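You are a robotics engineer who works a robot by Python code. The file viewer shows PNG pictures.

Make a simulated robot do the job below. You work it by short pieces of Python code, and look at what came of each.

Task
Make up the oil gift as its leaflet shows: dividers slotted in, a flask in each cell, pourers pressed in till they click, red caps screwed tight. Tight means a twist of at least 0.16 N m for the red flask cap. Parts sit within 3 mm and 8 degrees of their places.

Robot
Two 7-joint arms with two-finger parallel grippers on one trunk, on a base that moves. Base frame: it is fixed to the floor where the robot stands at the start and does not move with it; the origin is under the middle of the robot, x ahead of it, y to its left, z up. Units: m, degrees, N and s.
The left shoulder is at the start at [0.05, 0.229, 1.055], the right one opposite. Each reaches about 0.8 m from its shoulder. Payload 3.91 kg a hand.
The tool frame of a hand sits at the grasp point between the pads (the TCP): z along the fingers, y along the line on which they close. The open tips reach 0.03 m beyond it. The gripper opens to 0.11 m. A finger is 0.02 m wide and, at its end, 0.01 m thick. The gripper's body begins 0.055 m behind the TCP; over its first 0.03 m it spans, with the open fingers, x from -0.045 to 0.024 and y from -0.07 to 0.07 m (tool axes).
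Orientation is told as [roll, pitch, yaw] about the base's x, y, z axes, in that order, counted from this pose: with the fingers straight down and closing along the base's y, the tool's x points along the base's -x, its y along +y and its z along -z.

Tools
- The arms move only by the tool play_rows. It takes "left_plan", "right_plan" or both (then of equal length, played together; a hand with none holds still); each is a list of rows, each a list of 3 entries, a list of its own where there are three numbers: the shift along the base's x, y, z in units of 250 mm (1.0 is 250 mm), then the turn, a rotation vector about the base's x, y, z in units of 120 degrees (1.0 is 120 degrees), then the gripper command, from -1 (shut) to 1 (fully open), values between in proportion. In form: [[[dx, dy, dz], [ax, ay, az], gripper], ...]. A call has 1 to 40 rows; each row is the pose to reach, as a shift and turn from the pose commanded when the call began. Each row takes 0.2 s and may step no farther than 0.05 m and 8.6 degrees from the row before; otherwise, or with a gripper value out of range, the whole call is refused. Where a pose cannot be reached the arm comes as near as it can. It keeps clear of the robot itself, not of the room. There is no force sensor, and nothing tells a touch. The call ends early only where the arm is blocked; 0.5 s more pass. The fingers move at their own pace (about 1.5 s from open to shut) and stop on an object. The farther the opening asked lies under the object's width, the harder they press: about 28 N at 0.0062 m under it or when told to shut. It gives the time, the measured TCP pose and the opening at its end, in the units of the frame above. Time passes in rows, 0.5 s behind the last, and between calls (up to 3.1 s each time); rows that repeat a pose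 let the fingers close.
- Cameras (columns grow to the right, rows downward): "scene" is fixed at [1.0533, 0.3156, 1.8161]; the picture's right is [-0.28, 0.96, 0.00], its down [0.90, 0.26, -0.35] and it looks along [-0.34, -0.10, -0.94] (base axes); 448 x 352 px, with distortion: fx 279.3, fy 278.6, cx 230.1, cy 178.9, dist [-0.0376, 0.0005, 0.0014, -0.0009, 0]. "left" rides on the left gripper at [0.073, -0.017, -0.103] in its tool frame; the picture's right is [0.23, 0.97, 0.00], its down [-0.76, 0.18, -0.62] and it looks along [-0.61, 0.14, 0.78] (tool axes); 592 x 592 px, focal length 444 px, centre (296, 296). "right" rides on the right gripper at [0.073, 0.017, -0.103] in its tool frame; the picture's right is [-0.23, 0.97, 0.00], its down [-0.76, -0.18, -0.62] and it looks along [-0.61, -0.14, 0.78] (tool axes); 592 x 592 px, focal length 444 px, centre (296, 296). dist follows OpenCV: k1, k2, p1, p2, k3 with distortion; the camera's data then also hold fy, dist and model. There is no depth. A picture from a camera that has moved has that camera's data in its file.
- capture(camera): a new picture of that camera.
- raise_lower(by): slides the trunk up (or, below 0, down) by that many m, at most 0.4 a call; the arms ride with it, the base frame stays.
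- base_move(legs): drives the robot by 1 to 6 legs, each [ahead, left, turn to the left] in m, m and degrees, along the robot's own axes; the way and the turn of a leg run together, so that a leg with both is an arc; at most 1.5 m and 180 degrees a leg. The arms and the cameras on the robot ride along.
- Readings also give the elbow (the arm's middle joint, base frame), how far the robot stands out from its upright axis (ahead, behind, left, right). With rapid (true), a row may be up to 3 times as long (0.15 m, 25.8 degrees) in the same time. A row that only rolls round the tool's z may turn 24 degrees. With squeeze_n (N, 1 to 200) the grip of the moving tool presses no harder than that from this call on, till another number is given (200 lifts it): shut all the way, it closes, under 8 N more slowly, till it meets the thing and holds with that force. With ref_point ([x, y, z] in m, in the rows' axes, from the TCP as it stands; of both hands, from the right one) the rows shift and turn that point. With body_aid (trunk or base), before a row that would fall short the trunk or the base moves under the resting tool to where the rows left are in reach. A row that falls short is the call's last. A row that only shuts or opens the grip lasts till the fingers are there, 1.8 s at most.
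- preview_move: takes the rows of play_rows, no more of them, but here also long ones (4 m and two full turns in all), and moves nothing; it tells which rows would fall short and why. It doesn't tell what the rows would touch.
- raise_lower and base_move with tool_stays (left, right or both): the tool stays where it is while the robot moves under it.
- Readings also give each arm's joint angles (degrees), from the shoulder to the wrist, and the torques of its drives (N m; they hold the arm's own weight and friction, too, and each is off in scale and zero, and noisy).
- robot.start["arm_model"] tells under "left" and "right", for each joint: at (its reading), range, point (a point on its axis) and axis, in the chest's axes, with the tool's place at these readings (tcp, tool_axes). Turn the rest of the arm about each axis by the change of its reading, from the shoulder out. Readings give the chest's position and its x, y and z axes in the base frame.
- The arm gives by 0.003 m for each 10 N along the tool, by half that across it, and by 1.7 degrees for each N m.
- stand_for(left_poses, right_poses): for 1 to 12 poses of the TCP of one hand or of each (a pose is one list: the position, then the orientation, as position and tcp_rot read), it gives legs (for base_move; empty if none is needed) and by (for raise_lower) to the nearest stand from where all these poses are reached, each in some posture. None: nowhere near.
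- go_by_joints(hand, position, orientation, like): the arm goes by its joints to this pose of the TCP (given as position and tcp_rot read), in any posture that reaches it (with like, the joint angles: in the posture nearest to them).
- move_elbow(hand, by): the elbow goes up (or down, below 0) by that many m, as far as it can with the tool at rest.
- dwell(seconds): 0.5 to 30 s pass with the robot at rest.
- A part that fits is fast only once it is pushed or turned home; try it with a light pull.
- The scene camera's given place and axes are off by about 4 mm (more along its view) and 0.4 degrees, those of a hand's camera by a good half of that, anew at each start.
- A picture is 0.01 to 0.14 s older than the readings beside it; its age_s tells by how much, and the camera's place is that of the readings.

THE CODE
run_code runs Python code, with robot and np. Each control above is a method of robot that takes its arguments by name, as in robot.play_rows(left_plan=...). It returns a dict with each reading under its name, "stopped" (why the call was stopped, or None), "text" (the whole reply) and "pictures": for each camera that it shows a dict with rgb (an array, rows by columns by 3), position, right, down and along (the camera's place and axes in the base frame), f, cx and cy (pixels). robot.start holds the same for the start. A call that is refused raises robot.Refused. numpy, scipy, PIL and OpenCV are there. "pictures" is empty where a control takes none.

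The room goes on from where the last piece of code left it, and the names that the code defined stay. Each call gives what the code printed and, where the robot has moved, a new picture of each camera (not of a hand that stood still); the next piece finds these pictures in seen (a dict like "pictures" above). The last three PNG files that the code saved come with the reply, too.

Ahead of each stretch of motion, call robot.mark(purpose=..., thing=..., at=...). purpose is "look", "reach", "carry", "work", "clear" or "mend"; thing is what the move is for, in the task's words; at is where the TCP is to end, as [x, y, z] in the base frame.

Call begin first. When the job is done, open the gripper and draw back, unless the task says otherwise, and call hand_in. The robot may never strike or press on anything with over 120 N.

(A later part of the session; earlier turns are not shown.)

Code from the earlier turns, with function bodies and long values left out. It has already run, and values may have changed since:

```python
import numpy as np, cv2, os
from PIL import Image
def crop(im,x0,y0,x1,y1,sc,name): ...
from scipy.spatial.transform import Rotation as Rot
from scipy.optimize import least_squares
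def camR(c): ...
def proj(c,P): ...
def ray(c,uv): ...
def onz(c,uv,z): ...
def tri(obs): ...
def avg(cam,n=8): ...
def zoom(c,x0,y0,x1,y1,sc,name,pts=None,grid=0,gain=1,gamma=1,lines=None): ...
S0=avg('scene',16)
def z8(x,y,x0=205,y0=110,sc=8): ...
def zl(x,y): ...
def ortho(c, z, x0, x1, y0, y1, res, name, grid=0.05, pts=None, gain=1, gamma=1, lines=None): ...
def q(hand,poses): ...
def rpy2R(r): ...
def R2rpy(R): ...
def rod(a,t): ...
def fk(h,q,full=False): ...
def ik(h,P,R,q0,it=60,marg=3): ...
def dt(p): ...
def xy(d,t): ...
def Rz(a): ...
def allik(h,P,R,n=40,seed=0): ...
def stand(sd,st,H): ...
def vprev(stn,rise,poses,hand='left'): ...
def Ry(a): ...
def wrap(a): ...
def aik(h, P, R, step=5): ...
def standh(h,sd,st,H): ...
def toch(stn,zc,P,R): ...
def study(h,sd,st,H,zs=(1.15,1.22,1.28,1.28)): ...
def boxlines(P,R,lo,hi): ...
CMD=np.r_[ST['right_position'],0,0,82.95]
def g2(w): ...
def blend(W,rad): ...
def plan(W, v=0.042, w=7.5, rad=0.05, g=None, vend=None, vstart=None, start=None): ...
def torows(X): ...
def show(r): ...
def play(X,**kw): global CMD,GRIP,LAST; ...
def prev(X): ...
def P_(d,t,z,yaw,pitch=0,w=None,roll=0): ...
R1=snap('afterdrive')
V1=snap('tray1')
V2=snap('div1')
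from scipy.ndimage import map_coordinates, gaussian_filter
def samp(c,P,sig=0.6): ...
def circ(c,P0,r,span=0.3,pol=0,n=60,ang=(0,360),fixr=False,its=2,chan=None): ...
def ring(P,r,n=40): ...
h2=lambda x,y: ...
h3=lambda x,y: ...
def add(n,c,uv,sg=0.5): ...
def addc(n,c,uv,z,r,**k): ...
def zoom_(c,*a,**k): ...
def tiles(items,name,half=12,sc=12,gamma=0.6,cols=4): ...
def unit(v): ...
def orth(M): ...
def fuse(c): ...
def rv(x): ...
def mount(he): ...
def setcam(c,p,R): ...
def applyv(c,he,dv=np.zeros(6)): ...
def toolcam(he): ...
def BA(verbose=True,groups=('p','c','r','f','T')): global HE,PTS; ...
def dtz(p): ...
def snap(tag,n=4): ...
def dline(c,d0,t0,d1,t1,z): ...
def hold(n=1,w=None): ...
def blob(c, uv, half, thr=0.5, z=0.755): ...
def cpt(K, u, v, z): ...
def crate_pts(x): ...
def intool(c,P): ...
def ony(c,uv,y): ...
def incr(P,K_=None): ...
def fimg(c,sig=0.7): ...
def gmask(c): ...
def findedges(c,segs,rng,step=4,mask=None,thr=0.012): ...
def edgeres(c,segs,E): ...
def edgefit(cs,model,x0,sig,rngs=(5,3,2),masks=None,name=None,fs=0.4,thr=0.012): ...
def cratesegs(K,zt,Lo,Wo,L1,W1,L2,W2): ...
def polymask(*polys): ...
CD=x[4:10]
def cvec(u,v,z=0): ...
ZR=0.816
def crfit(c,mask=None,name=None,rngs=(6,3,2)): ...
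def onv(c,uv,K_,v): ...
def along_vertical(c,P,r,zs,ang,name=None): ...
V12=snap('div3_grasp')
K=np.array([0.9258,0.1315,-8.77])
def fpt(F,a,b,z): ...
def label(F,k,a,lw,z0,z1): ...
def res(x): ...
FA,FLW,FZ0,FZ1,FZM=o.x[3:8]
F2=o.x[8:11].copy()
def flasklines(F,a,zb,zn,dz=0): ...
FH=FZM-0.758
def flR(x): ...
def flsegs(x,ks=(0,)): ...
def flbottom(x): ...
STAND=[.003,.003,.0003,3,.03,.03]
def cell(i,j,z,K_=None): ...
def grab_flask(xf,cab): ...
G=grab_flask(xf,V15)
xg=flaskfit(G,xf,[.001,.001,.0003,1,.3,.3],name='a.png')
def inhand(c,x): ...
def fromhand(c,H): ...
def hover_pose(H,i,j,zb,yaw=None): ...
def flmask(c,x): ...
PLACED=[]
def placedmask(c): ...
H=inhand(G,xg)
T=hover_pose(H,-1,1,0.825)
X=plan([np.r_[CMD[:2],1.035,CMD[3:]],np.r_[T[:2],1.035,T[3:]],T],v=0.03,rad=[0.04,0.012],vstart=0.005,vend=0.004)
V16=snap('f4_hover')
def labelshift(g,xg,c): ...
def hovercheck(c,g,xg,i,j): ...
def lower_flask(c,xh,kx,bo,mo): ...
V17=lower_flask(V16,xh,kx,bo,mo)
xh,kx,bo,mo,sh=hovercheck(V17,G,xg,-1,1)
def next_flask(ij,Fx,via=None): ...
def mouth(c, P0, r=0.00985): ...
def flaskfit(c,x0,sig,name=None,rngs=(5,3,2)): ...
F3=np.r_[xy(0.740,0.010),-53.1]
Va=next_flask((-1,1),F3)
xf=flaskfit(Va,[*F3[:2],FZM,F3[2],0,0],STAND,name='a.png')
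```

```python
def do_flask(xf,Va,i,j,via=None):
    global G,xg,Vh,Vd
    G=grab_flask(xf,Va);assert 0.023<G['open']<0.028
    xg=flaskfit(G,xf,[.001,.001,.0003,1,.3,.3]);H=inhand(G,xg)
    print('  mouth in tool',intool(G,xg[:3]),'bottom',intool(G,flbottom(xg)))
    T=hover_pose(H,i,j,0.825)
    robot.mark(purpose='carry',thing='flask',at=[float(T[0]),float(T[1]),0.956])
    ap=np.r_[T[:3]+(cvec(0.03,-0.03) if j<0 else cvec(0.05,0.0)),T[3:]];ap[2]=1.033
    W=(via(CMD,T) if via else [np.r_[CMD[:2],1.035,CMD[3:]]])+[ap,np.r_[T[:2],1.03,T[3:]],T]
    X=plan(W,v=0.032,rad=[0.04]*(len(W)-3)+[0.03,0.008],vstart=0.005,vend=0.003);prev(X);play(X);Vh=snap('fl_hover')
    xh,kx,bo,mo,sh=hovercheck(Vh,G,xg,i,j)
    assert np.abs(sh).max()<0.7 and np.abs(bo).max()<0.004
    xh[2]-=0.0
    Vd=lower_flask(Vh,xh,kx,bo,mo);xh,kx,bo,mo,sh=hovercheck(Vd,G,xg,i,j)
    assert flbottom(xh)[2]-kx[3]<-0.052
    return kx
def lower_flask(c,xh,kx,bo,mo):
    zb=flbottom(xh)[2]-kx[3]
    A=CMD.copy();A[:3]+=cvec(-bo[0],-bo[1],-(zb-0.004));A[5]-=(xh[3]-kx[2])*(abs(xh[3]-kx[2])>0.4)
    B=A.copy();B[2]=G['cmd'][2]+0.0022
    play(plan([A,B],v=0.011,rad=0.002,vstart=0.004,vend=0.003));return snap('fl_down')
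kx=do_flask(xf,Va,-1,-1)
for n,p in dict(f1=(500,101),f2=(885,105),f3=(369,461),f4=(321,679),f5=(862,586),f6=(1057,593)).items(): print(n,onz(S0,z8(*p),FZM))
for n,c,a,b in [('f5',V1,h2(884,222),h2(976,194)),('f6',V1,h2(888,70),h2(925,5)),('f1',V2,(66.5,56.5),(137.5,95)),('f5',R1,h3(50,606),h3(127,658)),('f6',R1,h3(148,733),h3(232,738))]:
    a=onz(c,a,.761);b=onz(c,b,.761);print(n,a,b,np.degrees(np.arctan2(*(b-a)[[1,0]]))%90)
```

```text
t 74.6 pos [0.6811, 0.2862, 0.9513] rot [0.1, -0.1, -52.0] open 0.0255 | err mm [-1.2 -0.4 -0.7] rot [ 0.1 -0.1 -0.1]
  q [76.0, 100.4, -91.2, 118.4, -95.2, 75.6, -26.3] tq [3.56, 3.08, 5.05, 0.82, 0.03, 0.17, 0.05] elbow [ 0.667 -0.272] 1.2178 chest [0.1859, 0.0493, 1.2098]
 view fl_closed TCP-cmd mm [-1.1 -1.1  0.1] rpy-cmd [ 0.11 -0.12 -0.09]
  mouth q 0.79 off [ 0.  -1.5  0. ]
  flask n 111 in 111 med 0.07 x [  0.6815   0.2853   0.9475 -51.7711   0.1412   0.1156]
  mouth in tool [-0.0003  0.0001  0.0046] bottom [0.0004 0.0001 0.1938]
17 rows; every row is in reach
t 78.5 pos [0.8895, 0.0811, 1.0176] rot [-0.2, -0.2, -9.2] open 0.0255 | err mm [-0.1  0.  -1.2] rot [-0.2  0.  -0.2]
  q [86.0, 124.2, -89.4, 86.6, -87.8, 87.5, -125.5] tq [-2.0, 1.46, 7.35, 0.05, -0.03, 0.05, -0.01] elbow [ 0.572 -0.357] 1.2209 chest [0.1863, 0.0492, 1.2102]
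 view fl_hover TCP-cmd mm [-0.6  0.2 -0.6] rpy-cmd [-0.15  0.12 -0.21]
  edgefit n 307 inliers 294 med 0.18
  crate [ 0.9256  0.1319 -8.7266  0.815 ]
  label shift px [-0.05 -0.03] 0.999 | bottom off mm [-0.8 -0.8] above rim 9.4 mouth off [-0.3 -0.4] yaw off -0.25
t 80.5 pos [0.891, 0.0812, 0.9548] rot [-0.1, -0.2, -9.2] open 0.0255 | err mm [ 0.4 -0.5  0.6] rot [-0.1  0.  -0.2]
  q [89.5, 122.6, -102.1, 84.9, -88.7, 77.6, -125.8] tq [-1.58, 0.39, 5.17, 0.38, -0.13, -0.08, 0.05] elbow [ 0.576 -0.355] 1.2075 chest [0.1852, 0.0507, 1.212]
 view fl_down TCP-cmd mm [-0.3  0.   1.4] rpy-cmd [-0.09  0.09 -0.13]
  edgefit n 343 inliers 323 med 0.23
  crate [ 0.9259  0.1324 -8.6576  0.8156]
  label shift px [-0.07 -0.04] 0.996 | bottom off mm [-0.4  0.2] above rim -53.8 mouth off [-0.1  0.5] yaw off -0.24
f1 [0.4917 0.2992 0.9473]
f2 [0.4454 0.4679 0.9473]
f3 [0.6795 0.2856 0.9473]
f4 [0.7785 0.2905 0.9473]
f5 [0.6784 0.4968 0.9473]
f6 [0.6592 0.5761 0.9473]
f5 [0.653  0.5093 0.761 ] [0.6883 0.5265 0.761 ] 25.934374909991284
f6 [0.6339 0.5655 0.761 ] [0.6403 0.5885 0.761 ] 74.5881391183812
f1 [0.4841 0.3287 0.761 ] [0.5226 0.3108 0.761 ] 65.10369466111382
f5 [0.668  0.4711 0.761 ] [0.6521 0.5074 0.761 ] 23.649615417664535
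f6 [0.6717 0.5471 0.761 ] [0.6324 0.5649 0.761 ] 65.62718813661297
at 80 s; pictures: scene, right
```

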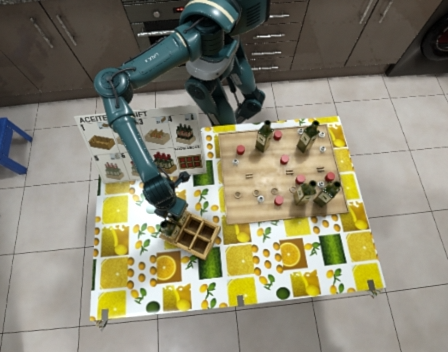

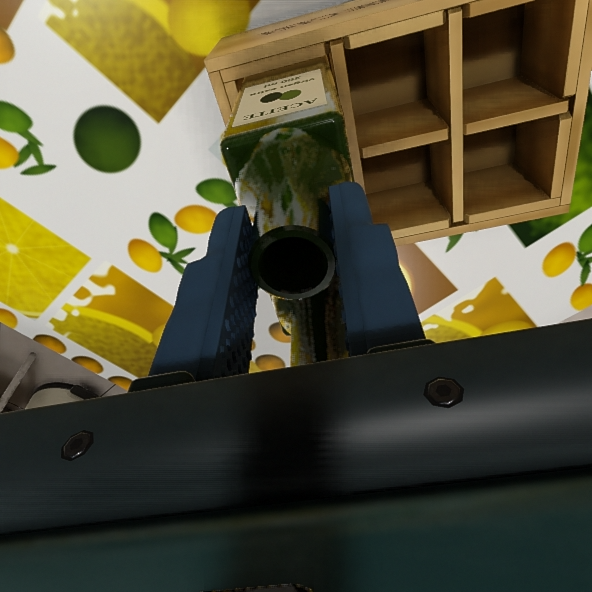

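```python
F5=np.array([0.6795,0.498,25.]);F6=np.array([0.660,0.5775,-24.4]);F1=np.array([0.4935,0.3005,-24.9])
Va=next_flask((-1,-1),F5)
xf=flaskfit(Va,[*F5[:2],FZM,F5[2],0,0],STAND,name='a.png')
assert np.linalg.norm(xf[:2]-F5[:2])<0.005 and abs(xf[3]-F5[2])<4
kx=do_flask(xf,Va,0,1)
```

```text
t 81.1 pos [0.891, 0.0829, 0.9548] rot [-0.1, -0.3, -9.1] open 0.0356 | err mm [ 0.4  1.2 -1.4] rot [-0.1 -0.1 -0.1]
  q [91.1, 122.8, -102.4, 85.1, -89.8, 78.5, -125.6] tq [-2.89, 1.21, 5.44, 0.48, -0.08, 0.14, 0.02] elbow [ 0.581 -0.355] 1.2075 chest [0.1854, 0.0508, 1.212]
16 rows; every row is in reach
t 85.1 pos [0.6797, 0.4976, 1.006] rot [0.1, 0.1, 24.8] open 0.05 | err mm [ 0.2 -0.4  1. ] rot [ 0.1  0.1 -0.2]
  q [87.3, 62.5, -89.1, 77.5, -90.8, 88.2, -106.9] tq [13.26, 0.95, 5.56, 0.34, -0.07, 0.17, 0.01] elbow [ 0.724 -0.079] 1.2036 chest [0.1847, 0.049, 1.2106]
 view fl_above TCP-cmd mm [-0.6 -0.3  0.8] rpy-cmd [ 0.08  0.08 -0.18]
  mouth q 0.96 off [ 1.4 -0.7  0. ]
  flask n 89 in 89 med 0.07 x [ 0.6809  0.4973  0.9473 25.7182  0.017   0.1336]
t 86.8 pos [0.6812, 0.4972, 0.9511] rot [0.1, 0.1, 25.9] open 0.0254 | err mm [ 0.  -0.3 -0.9] rot [0.1 0.1 0.2]
  q [81.5, 61.8, -90.3, 75.9, -91.9, 81.4, -108.7] tq [12.65, 2.43, 5.5, 0.52, -0.09, 0.22, 0.01] elbow [ 0.723 -0.077] 1.1828 chest [0.1846, 0.049, 1.2106]
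 view fl_closed TCP-cmd mm [-0.4 -0.7 -0.4] rpy-cmd [0.09 0.08 0.21]
  mouth q 0.96 off [-0.2 -0.7  0. ]
  flask n 118 in 118 med 0.06 x [ 0.6806  0.4966  0.9473 25.8802  0.4701  0.0431]
  mouth in tool [ 0.0003 -0.0001  0.0042] bottom [0.0001 0.0011 0.1935]
23 rows; every row is in reach
t 91.8 pos [0.9539, 0.1275, 1.0172] rot [-0.5, 0.0, -8.6] open 0.0254 | err mm [ 0.4  0.1 -1.3] rot [-0.1 -0.   0.1]
  q [88.2, 108.3, -89.4, 63.9, -89.3, 89.6, -132.8] tq [0.49, 1.03, 6.12, 0.09, 0.05, 0.03, 0.03] elbow [ 0.639 -0.302] 1.2107 chest [0.1855, 0.05, 1.2093]
 view fl_hover TCP-cmd mm [ 0.3  0.2 -1. ] rpy-cmd [-0.09 -0.05  0.15]
  edgefit n 126 inliers 124 med 0.07
  crate [ 0.9238  0.1309 -8.7089  0.819 ]
  label shift px [-0.04  0.01] 0.988 | bottom off mm [0.8 2.3] above rim 5.0 mouth off [1.1 2.2] yaw off 0.09
t 93.8 pos [0.9514, 0.1271, 0.9555] rot [-0.3, -0.3, -8.7] open 0.0254 | err mm [0.4 0.1 1.3] rot [ 0.1 -0.3  0. ]
  q [91.7, 107.4, -104.4, 63.4, -85.0, 78.5, -132.8] tq [0.13, 0.35, 5.18, 0.29, 0.09, 0.2, 0.05] elbow [ 0.643 -0.303] 1.2026 chest [0.1851, 0.0503, 1.21]
 view fl_down TCP-cmd mm [-0.3  0.4  2.6] rpy-cmd [ 0.07 -0.25  0.06]
  edgefit n 160 inliers 157 med 0.07
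  crate [ 0.9234  0.1311 -8.839   0.8201]
  label shift px [-0.13 -0.02] 0.967 | bottom off mm [0.6 0.4] above rim -56.8 mouth off [ 0.4 -0.4] yaw off 0.13
at 94 s; pictures: scene, right, a.png
```

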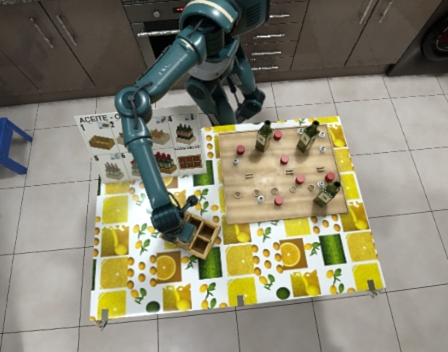

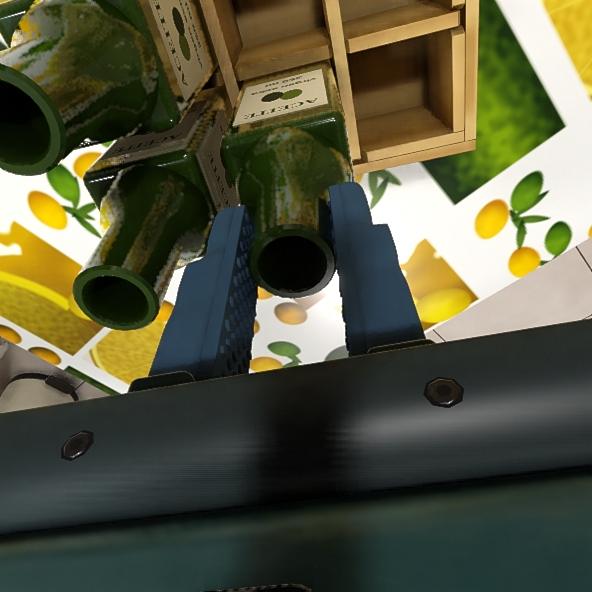

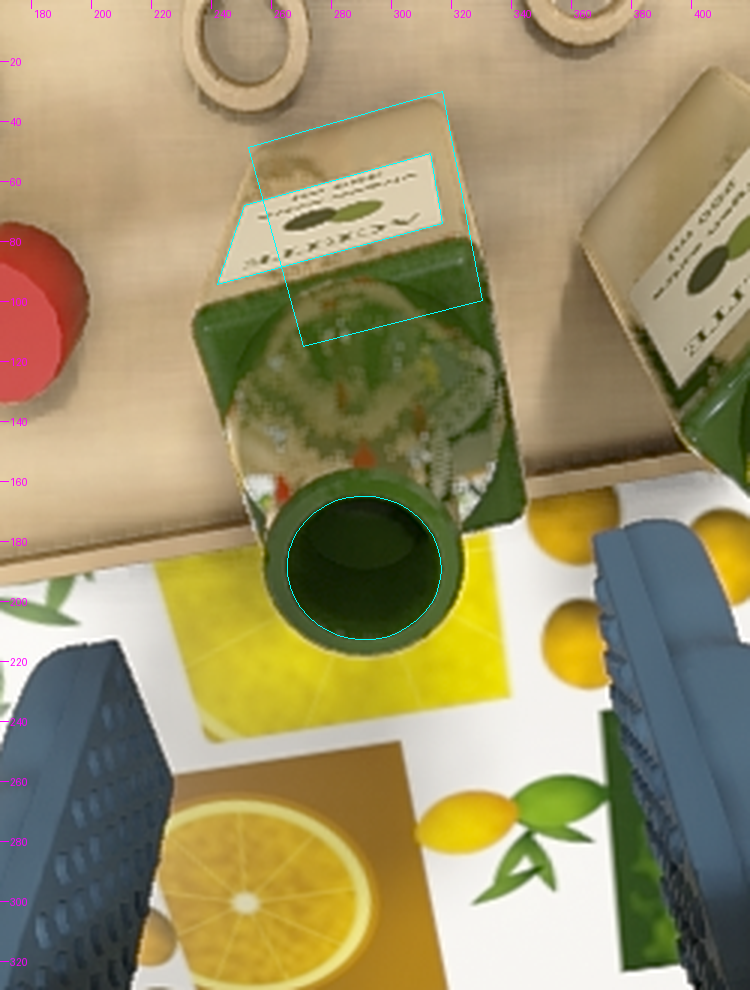

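```python
def crfit(c,mask=None,name=None,rngs=(6,3,2),sz=1e-5):
    x=edgefit([c],lambda x,i:cratesegs(x[:3],x[3],*CD),[*K,ZR],[.002,.002,.5,sz],masks=[mask],name=name,rngs=rngs);print('  crate',x);return x
print(hovercheck(Vd,G,xg,0,1)[1])
Va=next_flask((0,1),F6)
xf=flaskfit(Va,[*F6[:2],FZM,F6[2],0,0],STAND,name='a.png')
assert np.linalg.norm(xf[:2]-F6[:2])<0.005 and abs(xf[3]-F6[2])<4
kx=do_flask(xf,Va,0,-1)
```

```text
edgefit n 159 inliers 152 med 0.15
  crate [ 0.9253  0.1321 -8.8901  0.816 ]
  label shift px [-0.13 -0.02] 0.967 | bottom off mm [-0.6 -1.3] above rim -52.7 mouth off [-0.8 -2.1] yaw off 0.18
[ 0.9253  0.1321 -8.8901  0.816 ]
t 94.4 pos [0.9509, 0.1268, 0.9553] rot [-0.3, -0.2, -8.7] open 0.0354 | err mm [-0.1 -0.2 -0.9] rot [ 0.1 -0.2  0. ]
  q [91.6, 107.7, -104.2, 63.8, -85.1, 78.5, -132.7] tq [0.22, -0.16, 5.05, -0.49, -0.02, 0.17, 0.04] elbow [ 0.641 -0.3  ] 1.2024 chest [0.1853, 0.0504, 1.2099]
18 rows; every row is in reach
t 98.4 pos [0.6602, 0.5776, 1.0054] rot [-0.2, 0.0, -24.2] open 0.0494 | err mm [0.2 0.1 0.4] rot [-0.2  0.   0.2]
  q [88.6, 45.0, -90.8, 54.0, -89.6, 88.0, -63.9] tq [15.48, 1.34, 4.63, 0.73, -0.19, -0.04, 0.03] elbow [0.707 0.016] 1.2041 chest [0.1852, 0.0504, 1.2101]
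 view fl_above TCP-cmd mm [-0.5  0.4  0.6] rpy-cmd [-0.2   0.02  0.23]
  mouth q 0.94 off [ 2.3 -1.1  0. ]
  flask n 80 in 80 med 0.11 x [  0.6622   0.5765   0.9474 -25.7851   0.0261   0.1362]
t 100.1 pos [0.6626, 0.5776, 0.9505] rot [-0.2, 0.1, -25.8] open 0.0256 | err mm [ 0.1  1.3 -1.5] rot [-0.2  0.1 -0. ]
  q [83.0, 44.1, -91.2, 52.0, -90.1, 82.3, -63.3] tq [15.93, 1.81, 4.46, 0.32, -0.04, 0.08, 0.03] elbow [0.704 0.019] 1.1825 chest [0.1853, 0.0504, 1.2101]
 view fl_closed TCP-cmd mm [-1.4  0.9 -1.4] rpy-cmd [-0.2   0.06 -0.01]
  mouth q 0.92 off [-1.   0.7  0. ]
  flask n 119 in 119 med 0.09 x [  0.6617   0.5768   0.9465 -25.6234   0.1109   0.1275]
  mouth in tool [-0.0007 -0.0001  0.0041] bottom [-0.0005  0.001   0.1934]
24 rows; every row is in reach
t 105.4 pos [0.899, 0.1355, 1.0179] rot [-0.6, 0.0, -9.2] open 0.0253 | err mm [ 1.2 -0.4 -0.5] rot [-0.3  0.1 -0.3]
  q [93.6, 115.8, -92.0, 82.8, -92.0, 91.4, -120.8] tq [0.09, -0.55, 7.85, 0.83, -0.11, 0.27, 0.02] elbow [ 0.612 -0.332] 1.2046 chest [0.1853, 0.0509, 1.2095]
 view fl_hover TCP-cmd mm [-0.1 -0.3 -0.4] rpy-cmd [-0.18 -0.   -0.24]
  edgefit n 312 inliers 298 med 0.19
  crate [ 0.9257  0.1309 -8.7275  0.816 ]
  label shift px [-0.79 -4.38] 0.934 | bottom off mm [-0.3 -0.1] above rim 8.6 mouth off [ 0.3 -0.1] yaw off -0.29
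Traceback (most recent call last):
  File "code45", line 8, in <module>
    kx=do_flask(xf,Va,0,-1)
  File "code43", line 13, in do_flask
    assert np.abs(sh).max()<0.7 and np.abs(bo).max()<0.004
           ^^^^^^^^^^^^^^^^^^^^^^^^^^^^^^^^^^^^^^^^^^^^^^^
AssertionError
at 105 s; pictures: scene, right, a.png
```

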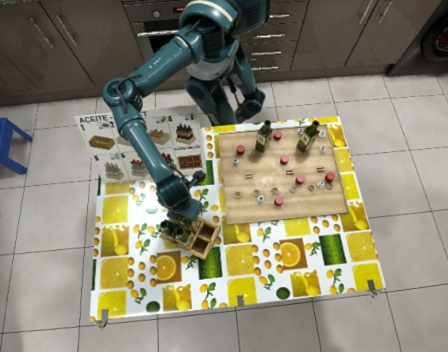

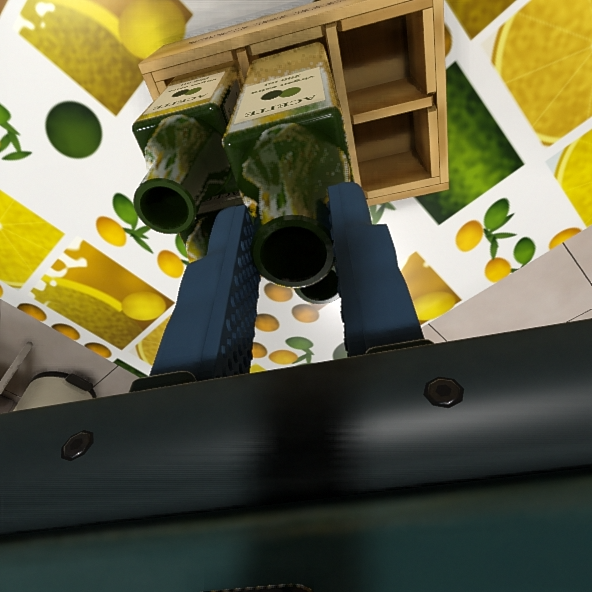

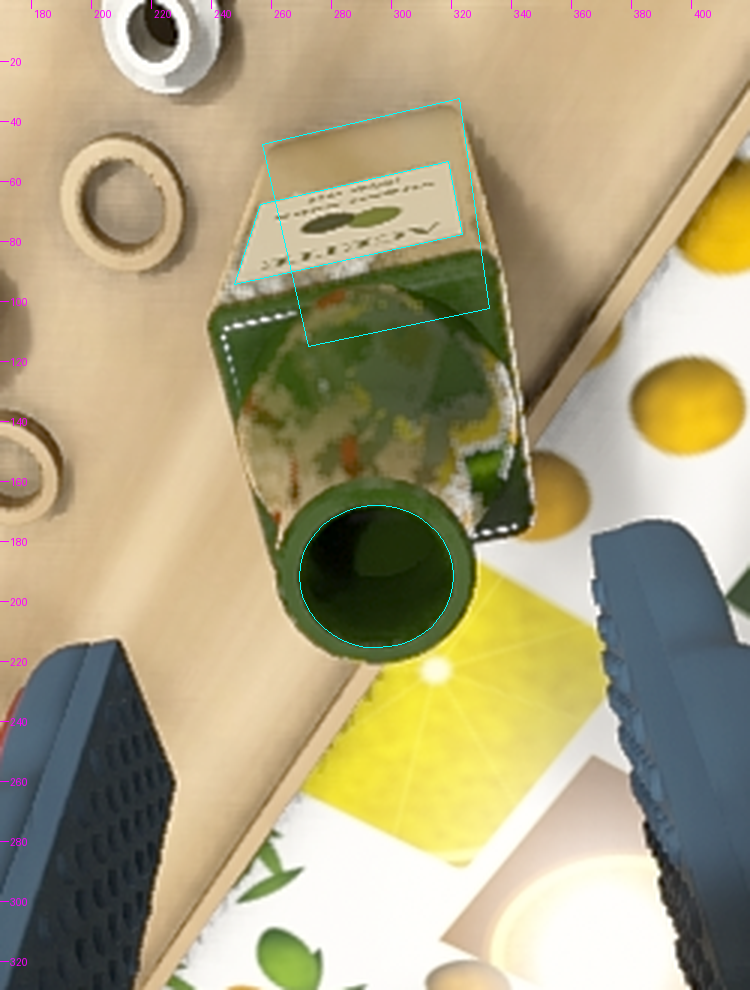

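```python
def flaskfit2(c,x0,name=None):
    # free height: mouth found by its known radius, then all six degrees
    best=None
    for dz in np.arange(-0.012,0.0021,0.002):
        P0=np.array(x0[:3])+[0,0,dz];P,rr,qv=circ(c,P0,0.00985,span=0.12,pol=1,its=3,fixr=True,n=48)
        a=np.linspace(0,2*np.pi,48,endpoint=False);U=np.c_[np.cos(a),np.sin(a),0*a]
        sc=np.mean(np.minimum(samp(c,P+U*(.0106)).mean(1)-samp(c,P+U*(.0091)).mean(1),0.12))*qv
        print(round(dz,3),((P-P0)*1000).round(1),round(qv,2),round(sc,3))
Vh2=snap('fl_hover2');print(labelshift(G,xg,Vh2))
x0=fromhand(Vh2,inhand(G,xg));flaskfit2(Vh2,x0)
A=zoom(G,200,20,380,320,3,'/tmp/t.bmp',gamma=0.6,grid=20);B=zoom(Vh2,200,20,380,320,3,'/tmp/t.bmp',gamma=0.6,grid=20)
O=Image.new('RGB',(1080,900));O.paste(A,(0,0));O.paste(B,(540,0));O.save('a.png')
```

```text
view fl_hover2 TCP-cmd mm [-0.1 -0.3 -0.4] rpy-cmd [-0.18 -0.   -0.24]
(array([-0.7905, -4.3757]), np.float32(0.9336322))
-0.012 [ 0.3 -0.4  0. ] 0.54 0.016
-0.01 [-0.3  0.4  0. ] 0.56 0.02
-0.008 [ 0.7 -0.4  0. ] 0.96 0.114
-0.006 [-0.5  0.2  0. ] 1.0 0.118
-0.004 [-0.1 -0.2  0. ] 0.46 0.026
-0.002 [-1.4  0.6  0. ] 0.5 0.03
0.0 [-0.7 -0.2  0. ] 0.6 -0.012
0.002 [ 0.5 -0.4  0. ] 0.6 -0.008
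at 105 s; pictures: a.png
```

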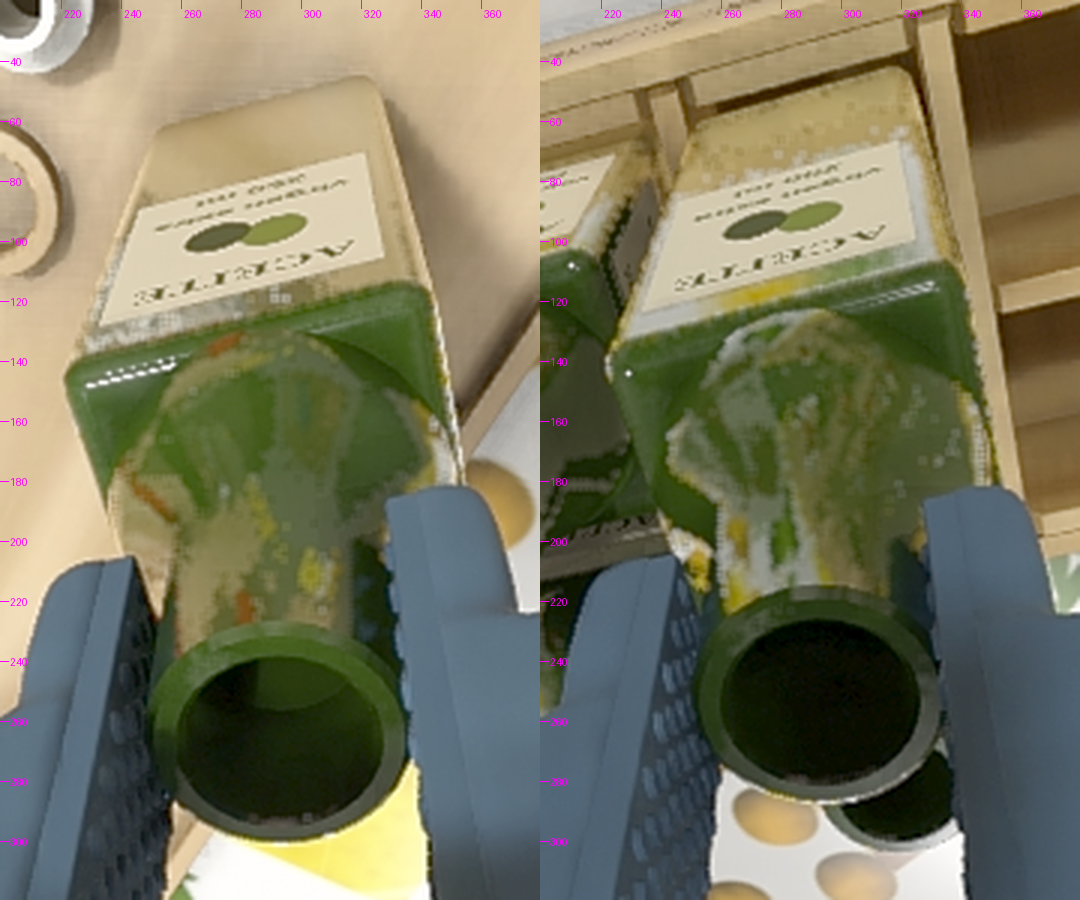

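```python
x0=fromhand(Vh2,inhand(G,xg));x0[2]-=0.0069
xn=flaskfit(Vh2,x0,[.0005,.0005,.0005,1,.3,.3],name='a.png',rngs=(2,1.5))
G=dict(Vh2);G['cmd']=np.r_[0,0,0.952+0.0069,0,0,0];xg=xn
xh,kx,bo,mo,sh=hovercheck(Vh2,G,xg,0,-1)
assert np.abs(bo).max()<0.0015
B=CMD.copy();B[:3]+=cvec(-bo[0]*.5,-bo[1]*.5);B[2]=0.952+0.0069+0.0022
play(plan([B],v=0.011,vstart=0.003,vend=0.003));Vd=snap('fl_down');xh,kx,bo,mo,sh=hovercheck(Vd,G,xg,0,-1)
```

```text
mouth q 0.96 off [ 0.1 -0.1  0. ]
  flask n 95 in 95 med 0.11 x [ 0.8983  0.1354  1.0071 -8.3108 -0.4999  0.0971]
  edgefit n 306 inliers 292 med 0.19
  crate [ 0.9257  0.1309 -8.7273  0.816 ]
  label shift px [0. 0.] 1.0 | bottom off mm [-1.4 -0.4] above rim 1.8 mouth off [ 0.3 -0.1] yaw off 0.42
t 107.3 pos [0.8983, 0.1378, 0.9631] rot [-0.5, -0.1, -9.2] open 0.0253 | err mm [0.2 1.2 2. ] rot [-0.2 -0.  -0.3]
  q [94.9, 114.9, -103.0, 81.4, -91.1, 81.6, -121.0] tq [-0.01, -1.27, 5.42, 0.42, 0.19, 0.05, 0.0] elbow [ 0.613 -0.329] 1.1971 chest [0.185, 0.0506, 1.2117]
 view fl_down TCP-cmd mm [-0.6  0.8  2.5] rpy-cmd [-0.19 -0.05 -0.23]
  edgefit n 350 inliers 323 med 0.16
  crate [ 0.9259  0.132  -8.7093  0.816 ]
  label shift px [0.02 0.  ] 0.997 | bottom off mm [-0.8 -0.6] above rim -52.6 mouth off [ 0.9 -0.5] yaw off 0.42
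at 107 s; pictures: scene, right, a.png
```

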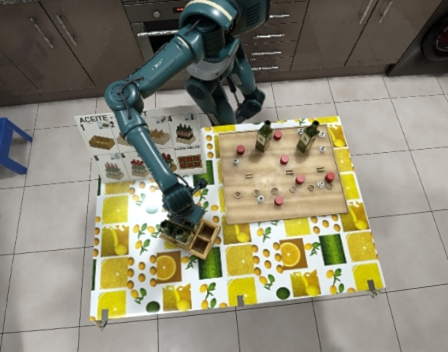

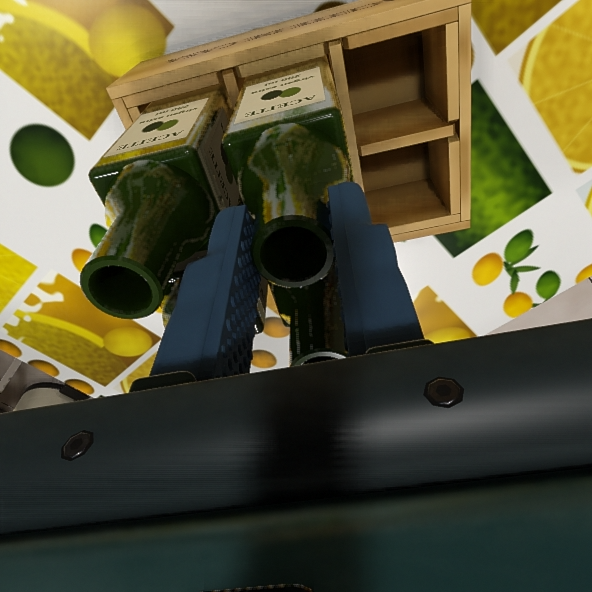

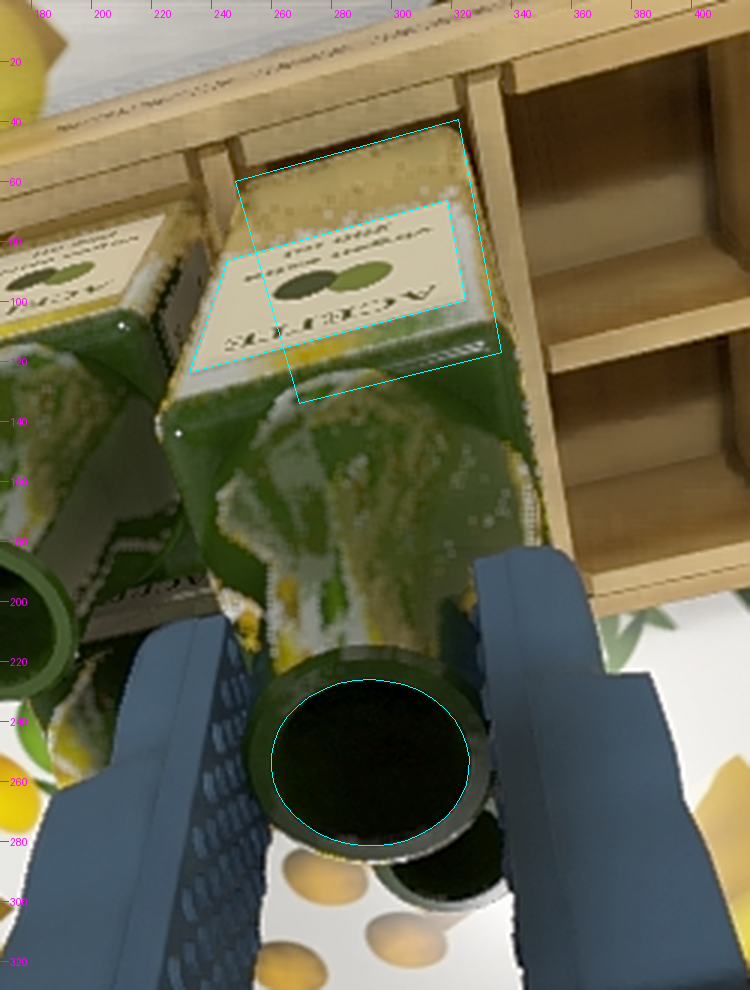

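```python
def grab_flask(xf,cab):
    robot.mark(purpose='reach',thing='flask',at=[float(xf[0]),float(xf[1]),0.952])
    e=cab['tP']-cab['cmd'][:3]
    T=np.r_[xf[0]-0.5*e[0],xf[1]-0.5*e[1],0.952,0,0,xf[3]]
    X=plan([np.r_[T[:2],0.985,T[3:],0.042],np.r_[T,0.036]],v=0.02,rad=0.01,vend=0.006)
    play(np.r_[X,[np.r_[T,0]]*3]);g=snap('fl_closed')
    return g
F2b=np.r_[F2[:2],F2[2]-90]
Va=next_flask((0,-1),F2b,via=[np.array([0.62,0.42,1.03,0,0,-30,0.05])])
xf=flaskfit(Va,[*F2b[:2],FZM,F2b[2],0,0],STAND,name='a.png')
assert np.linalg.norm(xf[:2]-F2b[:2])<0.005 and abs(xf[3]-F2b[2])<4
kx=do_flask(xf,Va,1,1)
```

```text
t 107.9 pos [0.8983, 0.138, 0.9631] rot [-0.5, -0.1, -9.2] open 0.036 | err mm [0.2 1.4 0. ] rot [-0.2 -0.  -0.3]
  q [94.9, 114.9, -103.0, 81.5, -91.1, 81.6, -120.9] tq [-0.45, 0.11, 5.91, 0.78, -0.1, 0.12, 0.02] elbow [ 0.613 -0.329] 1.1971 chest [0.1853, 0.0507, 1.2115]
19 rows; every row is in reach
t 112.2 pos [0.4478, 0.4696, 1.0044] rot [0.0, 0.0, -39.4] open 0.0494 | err mm [ 0.1  0.3 -0.6] rot [ 0.   0.  -0.2]
  q [90.2, 49.0, -93.6, 105.9, -90.8, 86.7, -0.8] tq [13.01, 0.44, 6.18, -0.27, -0.03, 0.04, -0.05] elbow [ 0.715 -0.006] 1.2088 chest [0.1856, 0.0508, 1.2145]
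 view fl_above TCP-cmd mm [ 0.1 -0.4  0.4] rpy-cmd [ 0.   -0.02 -0.14]
  mouth q 0.96 off [ 0.3 -0.6  0. ]
  flask n 89 in 85 med 0.15 x [  0.4483   0.4686   0.947  -38.9978   0.0152   0.1707]
t 114.3 pos [0.4484, 0.4686, 0.9507] rot [-0.1, -0.1, -38.9] open 0.0255 | err mm [ 0.2 -0.2 -1.3] rot [-0.1 -0.1  0.1]
  q [84.5, 48.2, -96.1, 104.4, -96.1, 81.2, -1.4] tq [13.04, 1.25, 5.95, 0.9, -0.04, 0.07, 0.02] elbow [ 0.713 -0.003] 1.19 chest [0.1856, 0.0508, 1.2145]
 view fl_closed TCP-cmd mm [-0.4 -0.6 -0.6] rpy-cmd [-0.08 -0.1   0.14]
  mouth q 0.81 off [-0.5 -0.4  0. ]
  flask n 111 in 111 med 0.07 x [  0.4477   0.4683   0.9471 -38.8167   0.0755   0.1064]
  mouth in tool [ 0.0001 -0.      0.0043] bottom [0.0008 0.0005 0.1935]
27 rows; every row is in reach
t 120.2 pos [0.9621, 0.1822, 1.0167] rot [-0.1, -0.3, -9.1] open 0.0255 | err mm [ 0.4  0.3 -1.8] rot [ 0.1 -0.1 -0.3]
  q [93.1, 99.6, -92.6, 57.5, -91.2, 90.0, -130.0] tq [2.81, -0.94, 6.07, 0.54, 0.04, 0.03, 0.04] elbow [ 0.671 -0.269] 1.206 chest [0.1853, 0.05, 1.2107]
 view fl_hover TCP-cmd mm [ 0.3  0.2 -1.3] rpy-cmd [ 0.   -0.14 -0.32]
  edgefit n 43 inliers 43 med 0.07
  crate [ 0.9248  0.1314 -8.8248  0.816 ]
  label shift px [-0.08  0.02] 0.988 | bottom off mm [0.5 1.6] above rim 7.7 mouth off [0.5 1.2] yaw off -0.26
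t 122.1 pos [0.9605, 0.1819, 0.9551] rot [0.0, -0.3, -9.2] open 0.0255 | err mm [0.5 0.2 0.9] rot [ 0.2 -0.1 -0.4]
  q [88.1, 98.2, -103.3, 56.3, -81.5, 77.4, -130.7] tq [2.04, 1.71, 4.21, -0.61, -0.06, 0.05, 0.03] elbow [ 0.672 -0.263] 1.205 chest [0.1852, 0.0497, 1.2103]
 view fl_down TCP-cmd mm [-0.3  0.1  2. ] rpy-cmd [ 0.14 -0.14 -0.35]
  edgefit n 75 inliers 74 med 0.1
  crate [ 0.9257  0.1306 -8.7824  0.816 ]
  label shift px [-0.2  -0.06] 0.968 | bottom off mm [ 1.  -1.6] above rim -53.3 mouth off [ 0.6 -2. ] yaw off -0.34
at 122 s; pictures: scene, right, a.png
```

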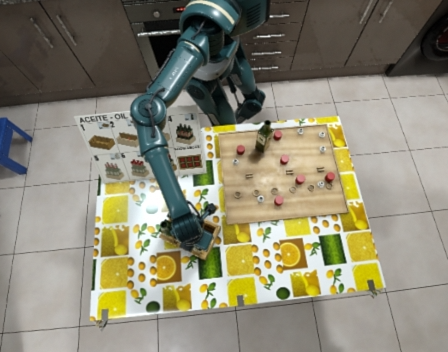

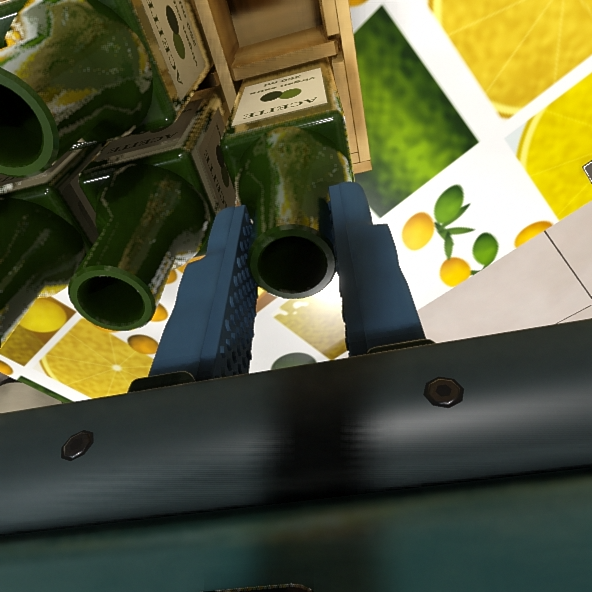

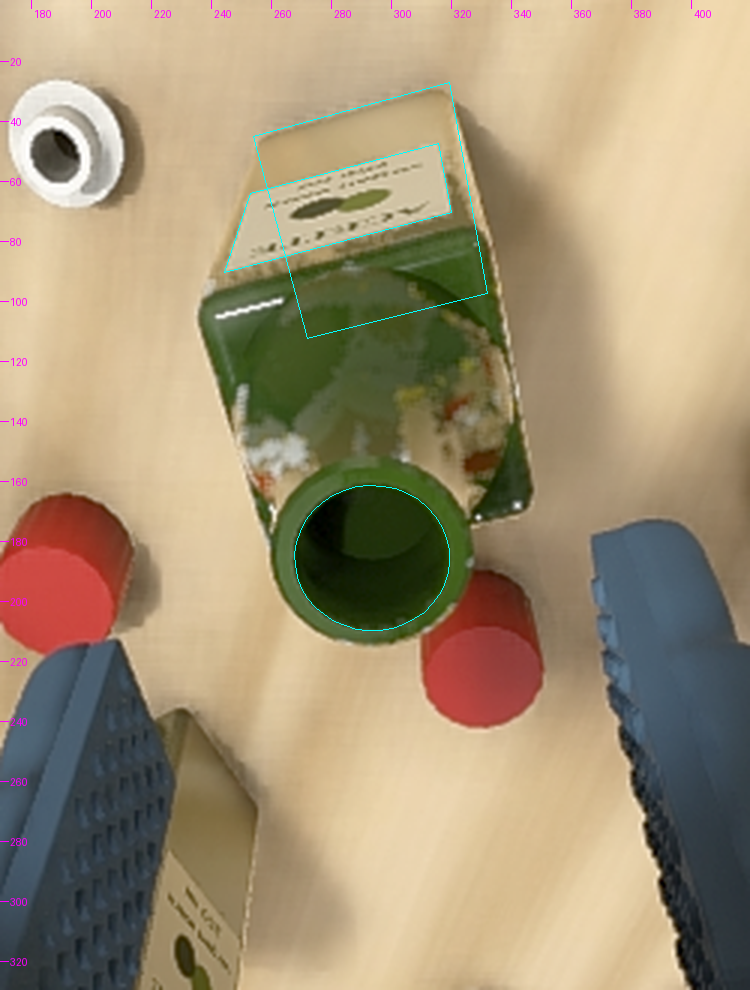

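```python
X=plan([np.r_[CMD[:2],1.02,CMD[3:]],[0.66,0.33,1.02,0,0,-20],np.r_[F1[:2],1.005,0,0,F1[2]],np.r_[F1[:2],0.952,0,0,F1[2]],np.r_[F1[:2],1.035,0,0,F1[2]],[0.88,0.22,1.03,0,0,-8.8]],rad=[0.03,0.08,0.001,0.001,0.04]);prev(X)
stn=np.array([0.1853,0.0502,83.0])
for z in (0.952,1.005,1.035):
    A=aik('right',*toch(stn,1.21,[*F1[:2],z],rpy2R([0,0,F1[2]])),10);print(z,A[np.abs(A[:,7]+90)<25].round(0))
```

```text
29 rows; every row is in reach
0.952 [[  15.   65.  -24.  139.   68. -103.  163. -110.    0.   -1.   -0.    5.]
 [  29.   73.  -41.  139.   72.  -94.  166. -100.    0.   -1.   -0.    5.]
 [  60.   78.  -76.  139.   75.  -85.  169.  -90.    0.   -1.   -0.    5.]
 [ 102.   76. -120.  139.   78.  -76.  171.  -80.    0.   -1.    0.    5.]
 [ 126.   70. -147.  139.   80.  -67.  173.  -70.    0.   -1.    0.    0.]
 [  15.   65.  -24.  139. -112.  103.  -17. -110.    0.   -1.   -0.    5.]
 [  29.   73.  -41.  139. -108.   94.  -14. -100.    0.   -1.   -0.    5.]
 [  60.   78.  -76.  139. -105.   85.  -11.  -90.    0.   -1.   -0.    5.]
 [ 102.   76. -120.  139. -102.   76.   -9.  -80.    0.   -1.    0.    5.]
 [ 126.   70. -147.  139. -100.   67.   -7.  -70.    0.   -1.    0.    0.]
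 [ -54.  110.   33.  139.   80.  -67.  173.  -70.    0.   -1.    0.    5.]
 [ -54.  110.   33.  139. -100.   67.   -7.  -70.    0.   -1.    0.    5.]]
1.005 [[  27.   68.  -25.  141.   80. -108.  167. -110.    0.   -1.   -0.    3.]
 [  44.   75.  -44.  141.   84.  -98.  169. -100.    0.   -1.   -0.    3.]
 [  83.   79.  -86.  141.   87.  -89.  170.  -90.    0.   -1.   -0.    3.]
 [ 125.   76. -132.  141.   90.  -79.  170.  -80.    0.   -1.    0.    3.]
 [  27.   68.  -25.  141. -100.  108.  -13. -110.    0.   -1.   -0.    3.]
 [  44.   75.  -44.  141.  -96.   98.  -11. -100.    0.   -1.   -0.    3.]
 [  83.   79.  -86.  141.  -93.   89.  -10.  -90.    0.   -1.   -0.    3.]
 [ 125.   76. -132.  141.  -90.   79.  -10.  -80.    0.   -1.    0.    3.]
 [ -55.  104.   48.  141.   90.  -79.  170.  -80.    0.   -1.    0.    3.]
 [ -36.  111.   27.  141.   93.  -70.  170.  -70.    0.   -1.    0.    3.]
 [ -55.  104.   48.  141.  -90.   79.  -10.  -80.    0.   -1.    0.    3.]
 [ -36.  111.   27.  141.  -87.   70.  -10.  -70.    0.   -1.    0.    3.]]
1.035 [[  36.   69.  -27.  141.   87. -110.  170. -110.    0.   -1.   -0.    3.]
 [  55.   76.  -48.  141.   90. -101.  170. -100.    0.   -1.   -0.    3.]
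 [  97.   79.  -94.  141.   93.  -91.  170.  -90.    0.   -1.    0.    3.]
 [ 136.   75. -136.  141.   96.  -82.  169.  -80.    0.   -1.    0.    3.]
 [  36.   69.  -27.  141.  -93.  110.  -10. -110.    0.   -1.   -0.    3.]
 [  55.   76.  -48.  141.  -90.  101.  -10. -100.    0.   -1.   -0.    3.]
 [  97.   79.  -94.  141.  -87.   91.  -10.  -90.    0.   -1.    0.    3.]
 [ 136.   75. -136.  141.  -84.   82.  -11.  -80.    0.   -1.    0.    3.]
 [ -44.  105.   44.  141.   96.  -82.  169.  -80.    0.   -1.    0.    3.]
 [ -27.  112.   25.  141.  100.  -72.  167.  -70.    0.   -1.    0.    3.]
 [ -44.  105.   44.  141.  -84.   82.  -11.  -80.    0.   -1.    0.    3.]
 [ -27.  112.   25.  141.  -80.   72.  -13.  -70.    0.   -1.    0.    3.]]
at 122 s; pictures: scene
```

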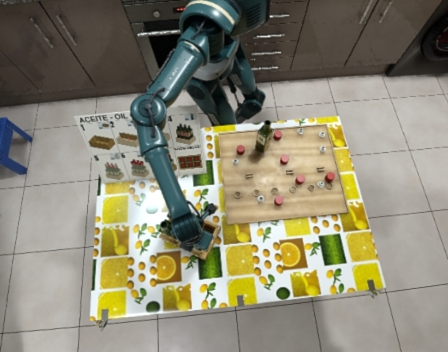

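```python
Va=next_flask((1,1),F1,via=[np.array([0.66,0.33,1.02,0,0,-20,0.05])])
xf=flaskfit(Va,[*F1[:2],FZM,F1[2],0,0],STAND,name='a.png')
```

```text
t 122.8 pos [0.9605, 0.1819, 0.9551] rot [0.0, -0.3, -8.6] open 0.0355 | err mm [ 0.5  0.2 -1.1] rot [ 0.2 -0.1  0.2]
  q [88.1, 98.2, -103.2, 56.4, -81.4, 77.4, -131.2] tq [2.7, 1.82, 4.63, 0.09, -0.16, 0.12, 0.1] elbow [ 0.672 -0.263] 1.205 chest [0.1852, 0.0497, 1.2102]
17 rows; every row is in reach
t 126.6 pos [0.494, 0.2996, 1.0047] rot [0.2, 0.0, -24.7] open 0.0501 | err mm [ 0.5 -0.9 -0.3] rot [0.2 0.  0.2]
  q [93.2, 79.4, -97.5, 141.4, -93.2, 86.9, -10.2] tq [6.11, 0.7, 4.71, 0.61, -0.02, 0.03, 0.0] elbow [ 0.713 -0.167] 1.2124 chest [0.1841, 0.0494, 1.2118]
 view fl_above TCP-cmd mm [-0.1 -0.9  0.2] rpy-cmd [ 0.17 -0.05  0.18]
  mouth q 0.92 off [1.2 0.3 0. ]
  flask n 89 in 84 med 0.08 x [  0.4948   0.3008   0.947  -24.7002   0.007    0.136 ]
at 127 s; pictures: scene, right, a.png
```

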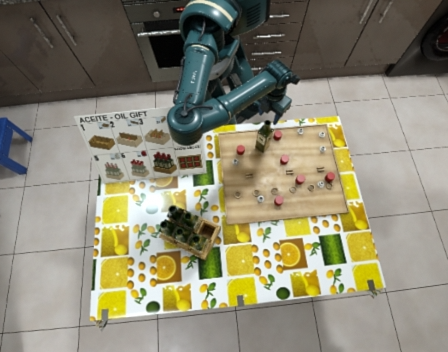

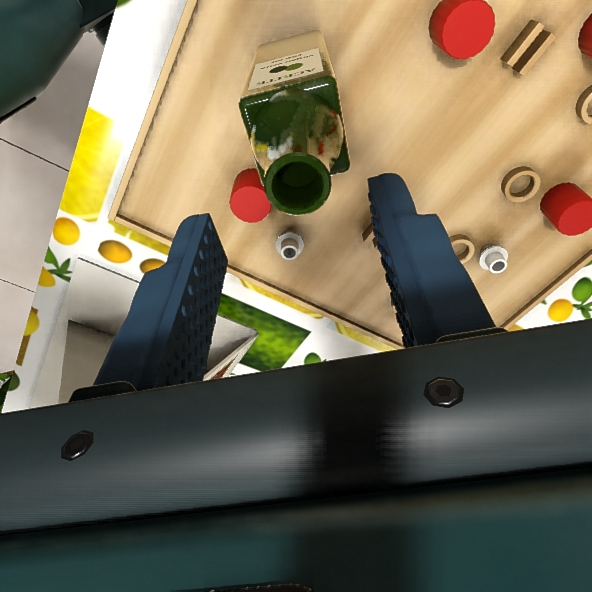

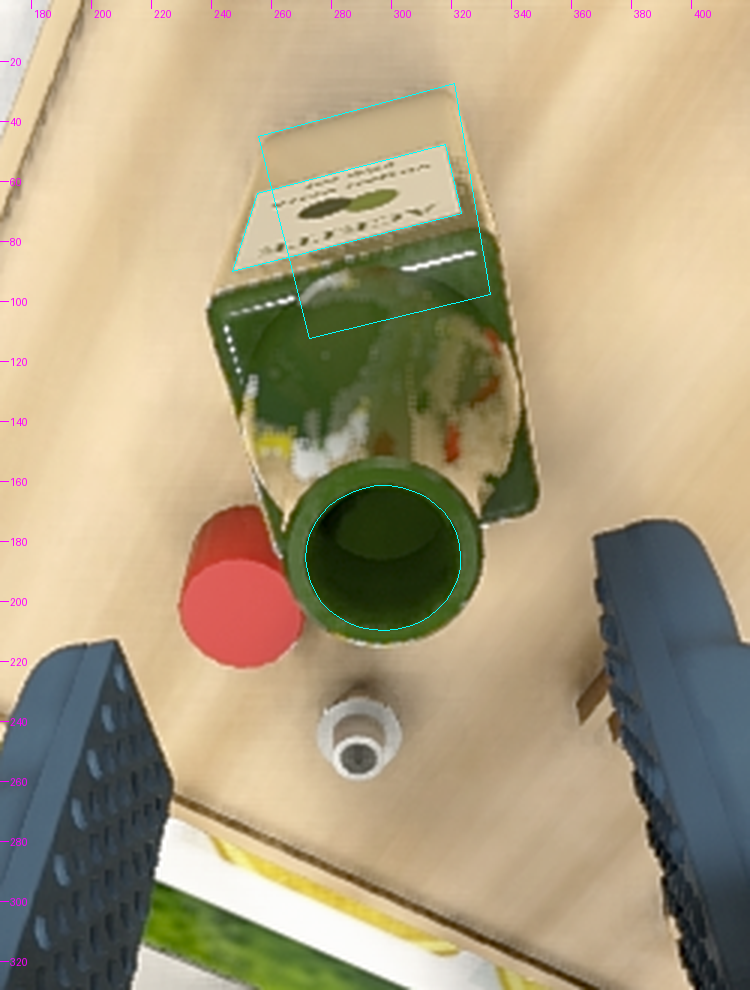

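```python
Vf1=Va
kx=do_flask(xf,Va,1,-1)
zoom(V12,30,190,150,300,10,'a.png',grid=10,gamma=1.2)
zoom(Vf1,265,220,315,270,16,'b.png',grid=10,gamma=1.0)
zoom(V12,0,355,50,410,16,'c.png',grid=10,gamma=1.0)
```

```text
t 128.9 pos [0.4953, 0.3011, 0.9514] rot [0.0, -0.2, -24.6] open 0.0255 | err mm [ 0.4 -0.1 -0.6] rot [ 0.  -0.2  0.1]
  q [85.1, 77.8, -102.3, 138.9, -103.8, 79.8, -9.8] tq [6.86, 1.34, 4.3, 1.42, -0.14, 0.09, 0.04] elbow [ 0.717 -0.163] 1.2008 chest [0.1842, 0.0494, 1.2118]
 view fl_closed TCP-cmd mm [-0.4  0.  -0.6] rpy-cmd [ 0.04 -0.18  0.05]
  mouth q 0.83 off [0.5 0.2 0. ]
  flask n 108 in 108 med 0.07 x [  0.4952   0.301    0.9471 -24.6555  -0.0903   0.111 ]
  mouth in tool [-0.0007  0.0001  0.0043] bottom [ 0.0002 -0.0004  0.1936]
22 rows; every row is in reach
t 133.8 pos [0.9072, 0.1906, 1.0187] rot [0.3, -0.3, -8.9] open 0.0255 | err mm [1.1 0.2 0.1] rot [ 0.2 -0.  -0.1]
  q [94.2, 107.3, -92.8, 77.4, -91.6, 90.5, -118.0] tq [2.28, -0.24, 7.33, 1.12, -0.05, 0.13, 0.06] elbow [ 0.644 -0.303] 1.2043 chest [0.1855, 0.0507, 1.2101]
 view fl_hover TCP-cmd mm [ 0.5  0.4 -0.1] rpy-cmd [ 0.16  0.02 -0.16]
  edgefit n 211 inliers 199 med 0.11
  crate [ 0.926   0.1313 -8.7627  0.816 ]
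  label shift px [-0.01  0.03] 0.999 | bottom off mm [1.2 0.2] above rim 8.9 mouth off [0.6 0.3] yaw off -0.16
t 135.9 pos [0.9067, 0.1888, 0.9552] rot [0.3, -0.5, -8.9] open 0.0255 | err mm [ 1.  -0.5  1. ] rot [ 0.2 -0.2 -0.1]
  q [94.6, 106.5, -105.3, 76.4, -89.0, 78.6, -118.2] tq [1.36, -0.19, 5.37, 0.19, 0.2, 0.39, -0.04] elbow [ 0.644 -0.297] 1.1982 chest [0.1845, 0.0498, 1.2115]
 view fl_down TCP-cmd mm [0.2 0.1 0.6] rpy-cmd [ 0.14 -0.23 -0.12]
  edgefit n 231 inliers 220 med 0.17
  crate [ 0.9261  0.131  -8.7878  0.816 ]
  label shift px [-0.06 -0.02] 0.998 | bottom off mm [-0.2  0.4] above rim -54.7 mouth off [-0.7 -0.4] yaw off -0.1
at 136 s; pictures: scene, right, a.png, b.png, c.png
```

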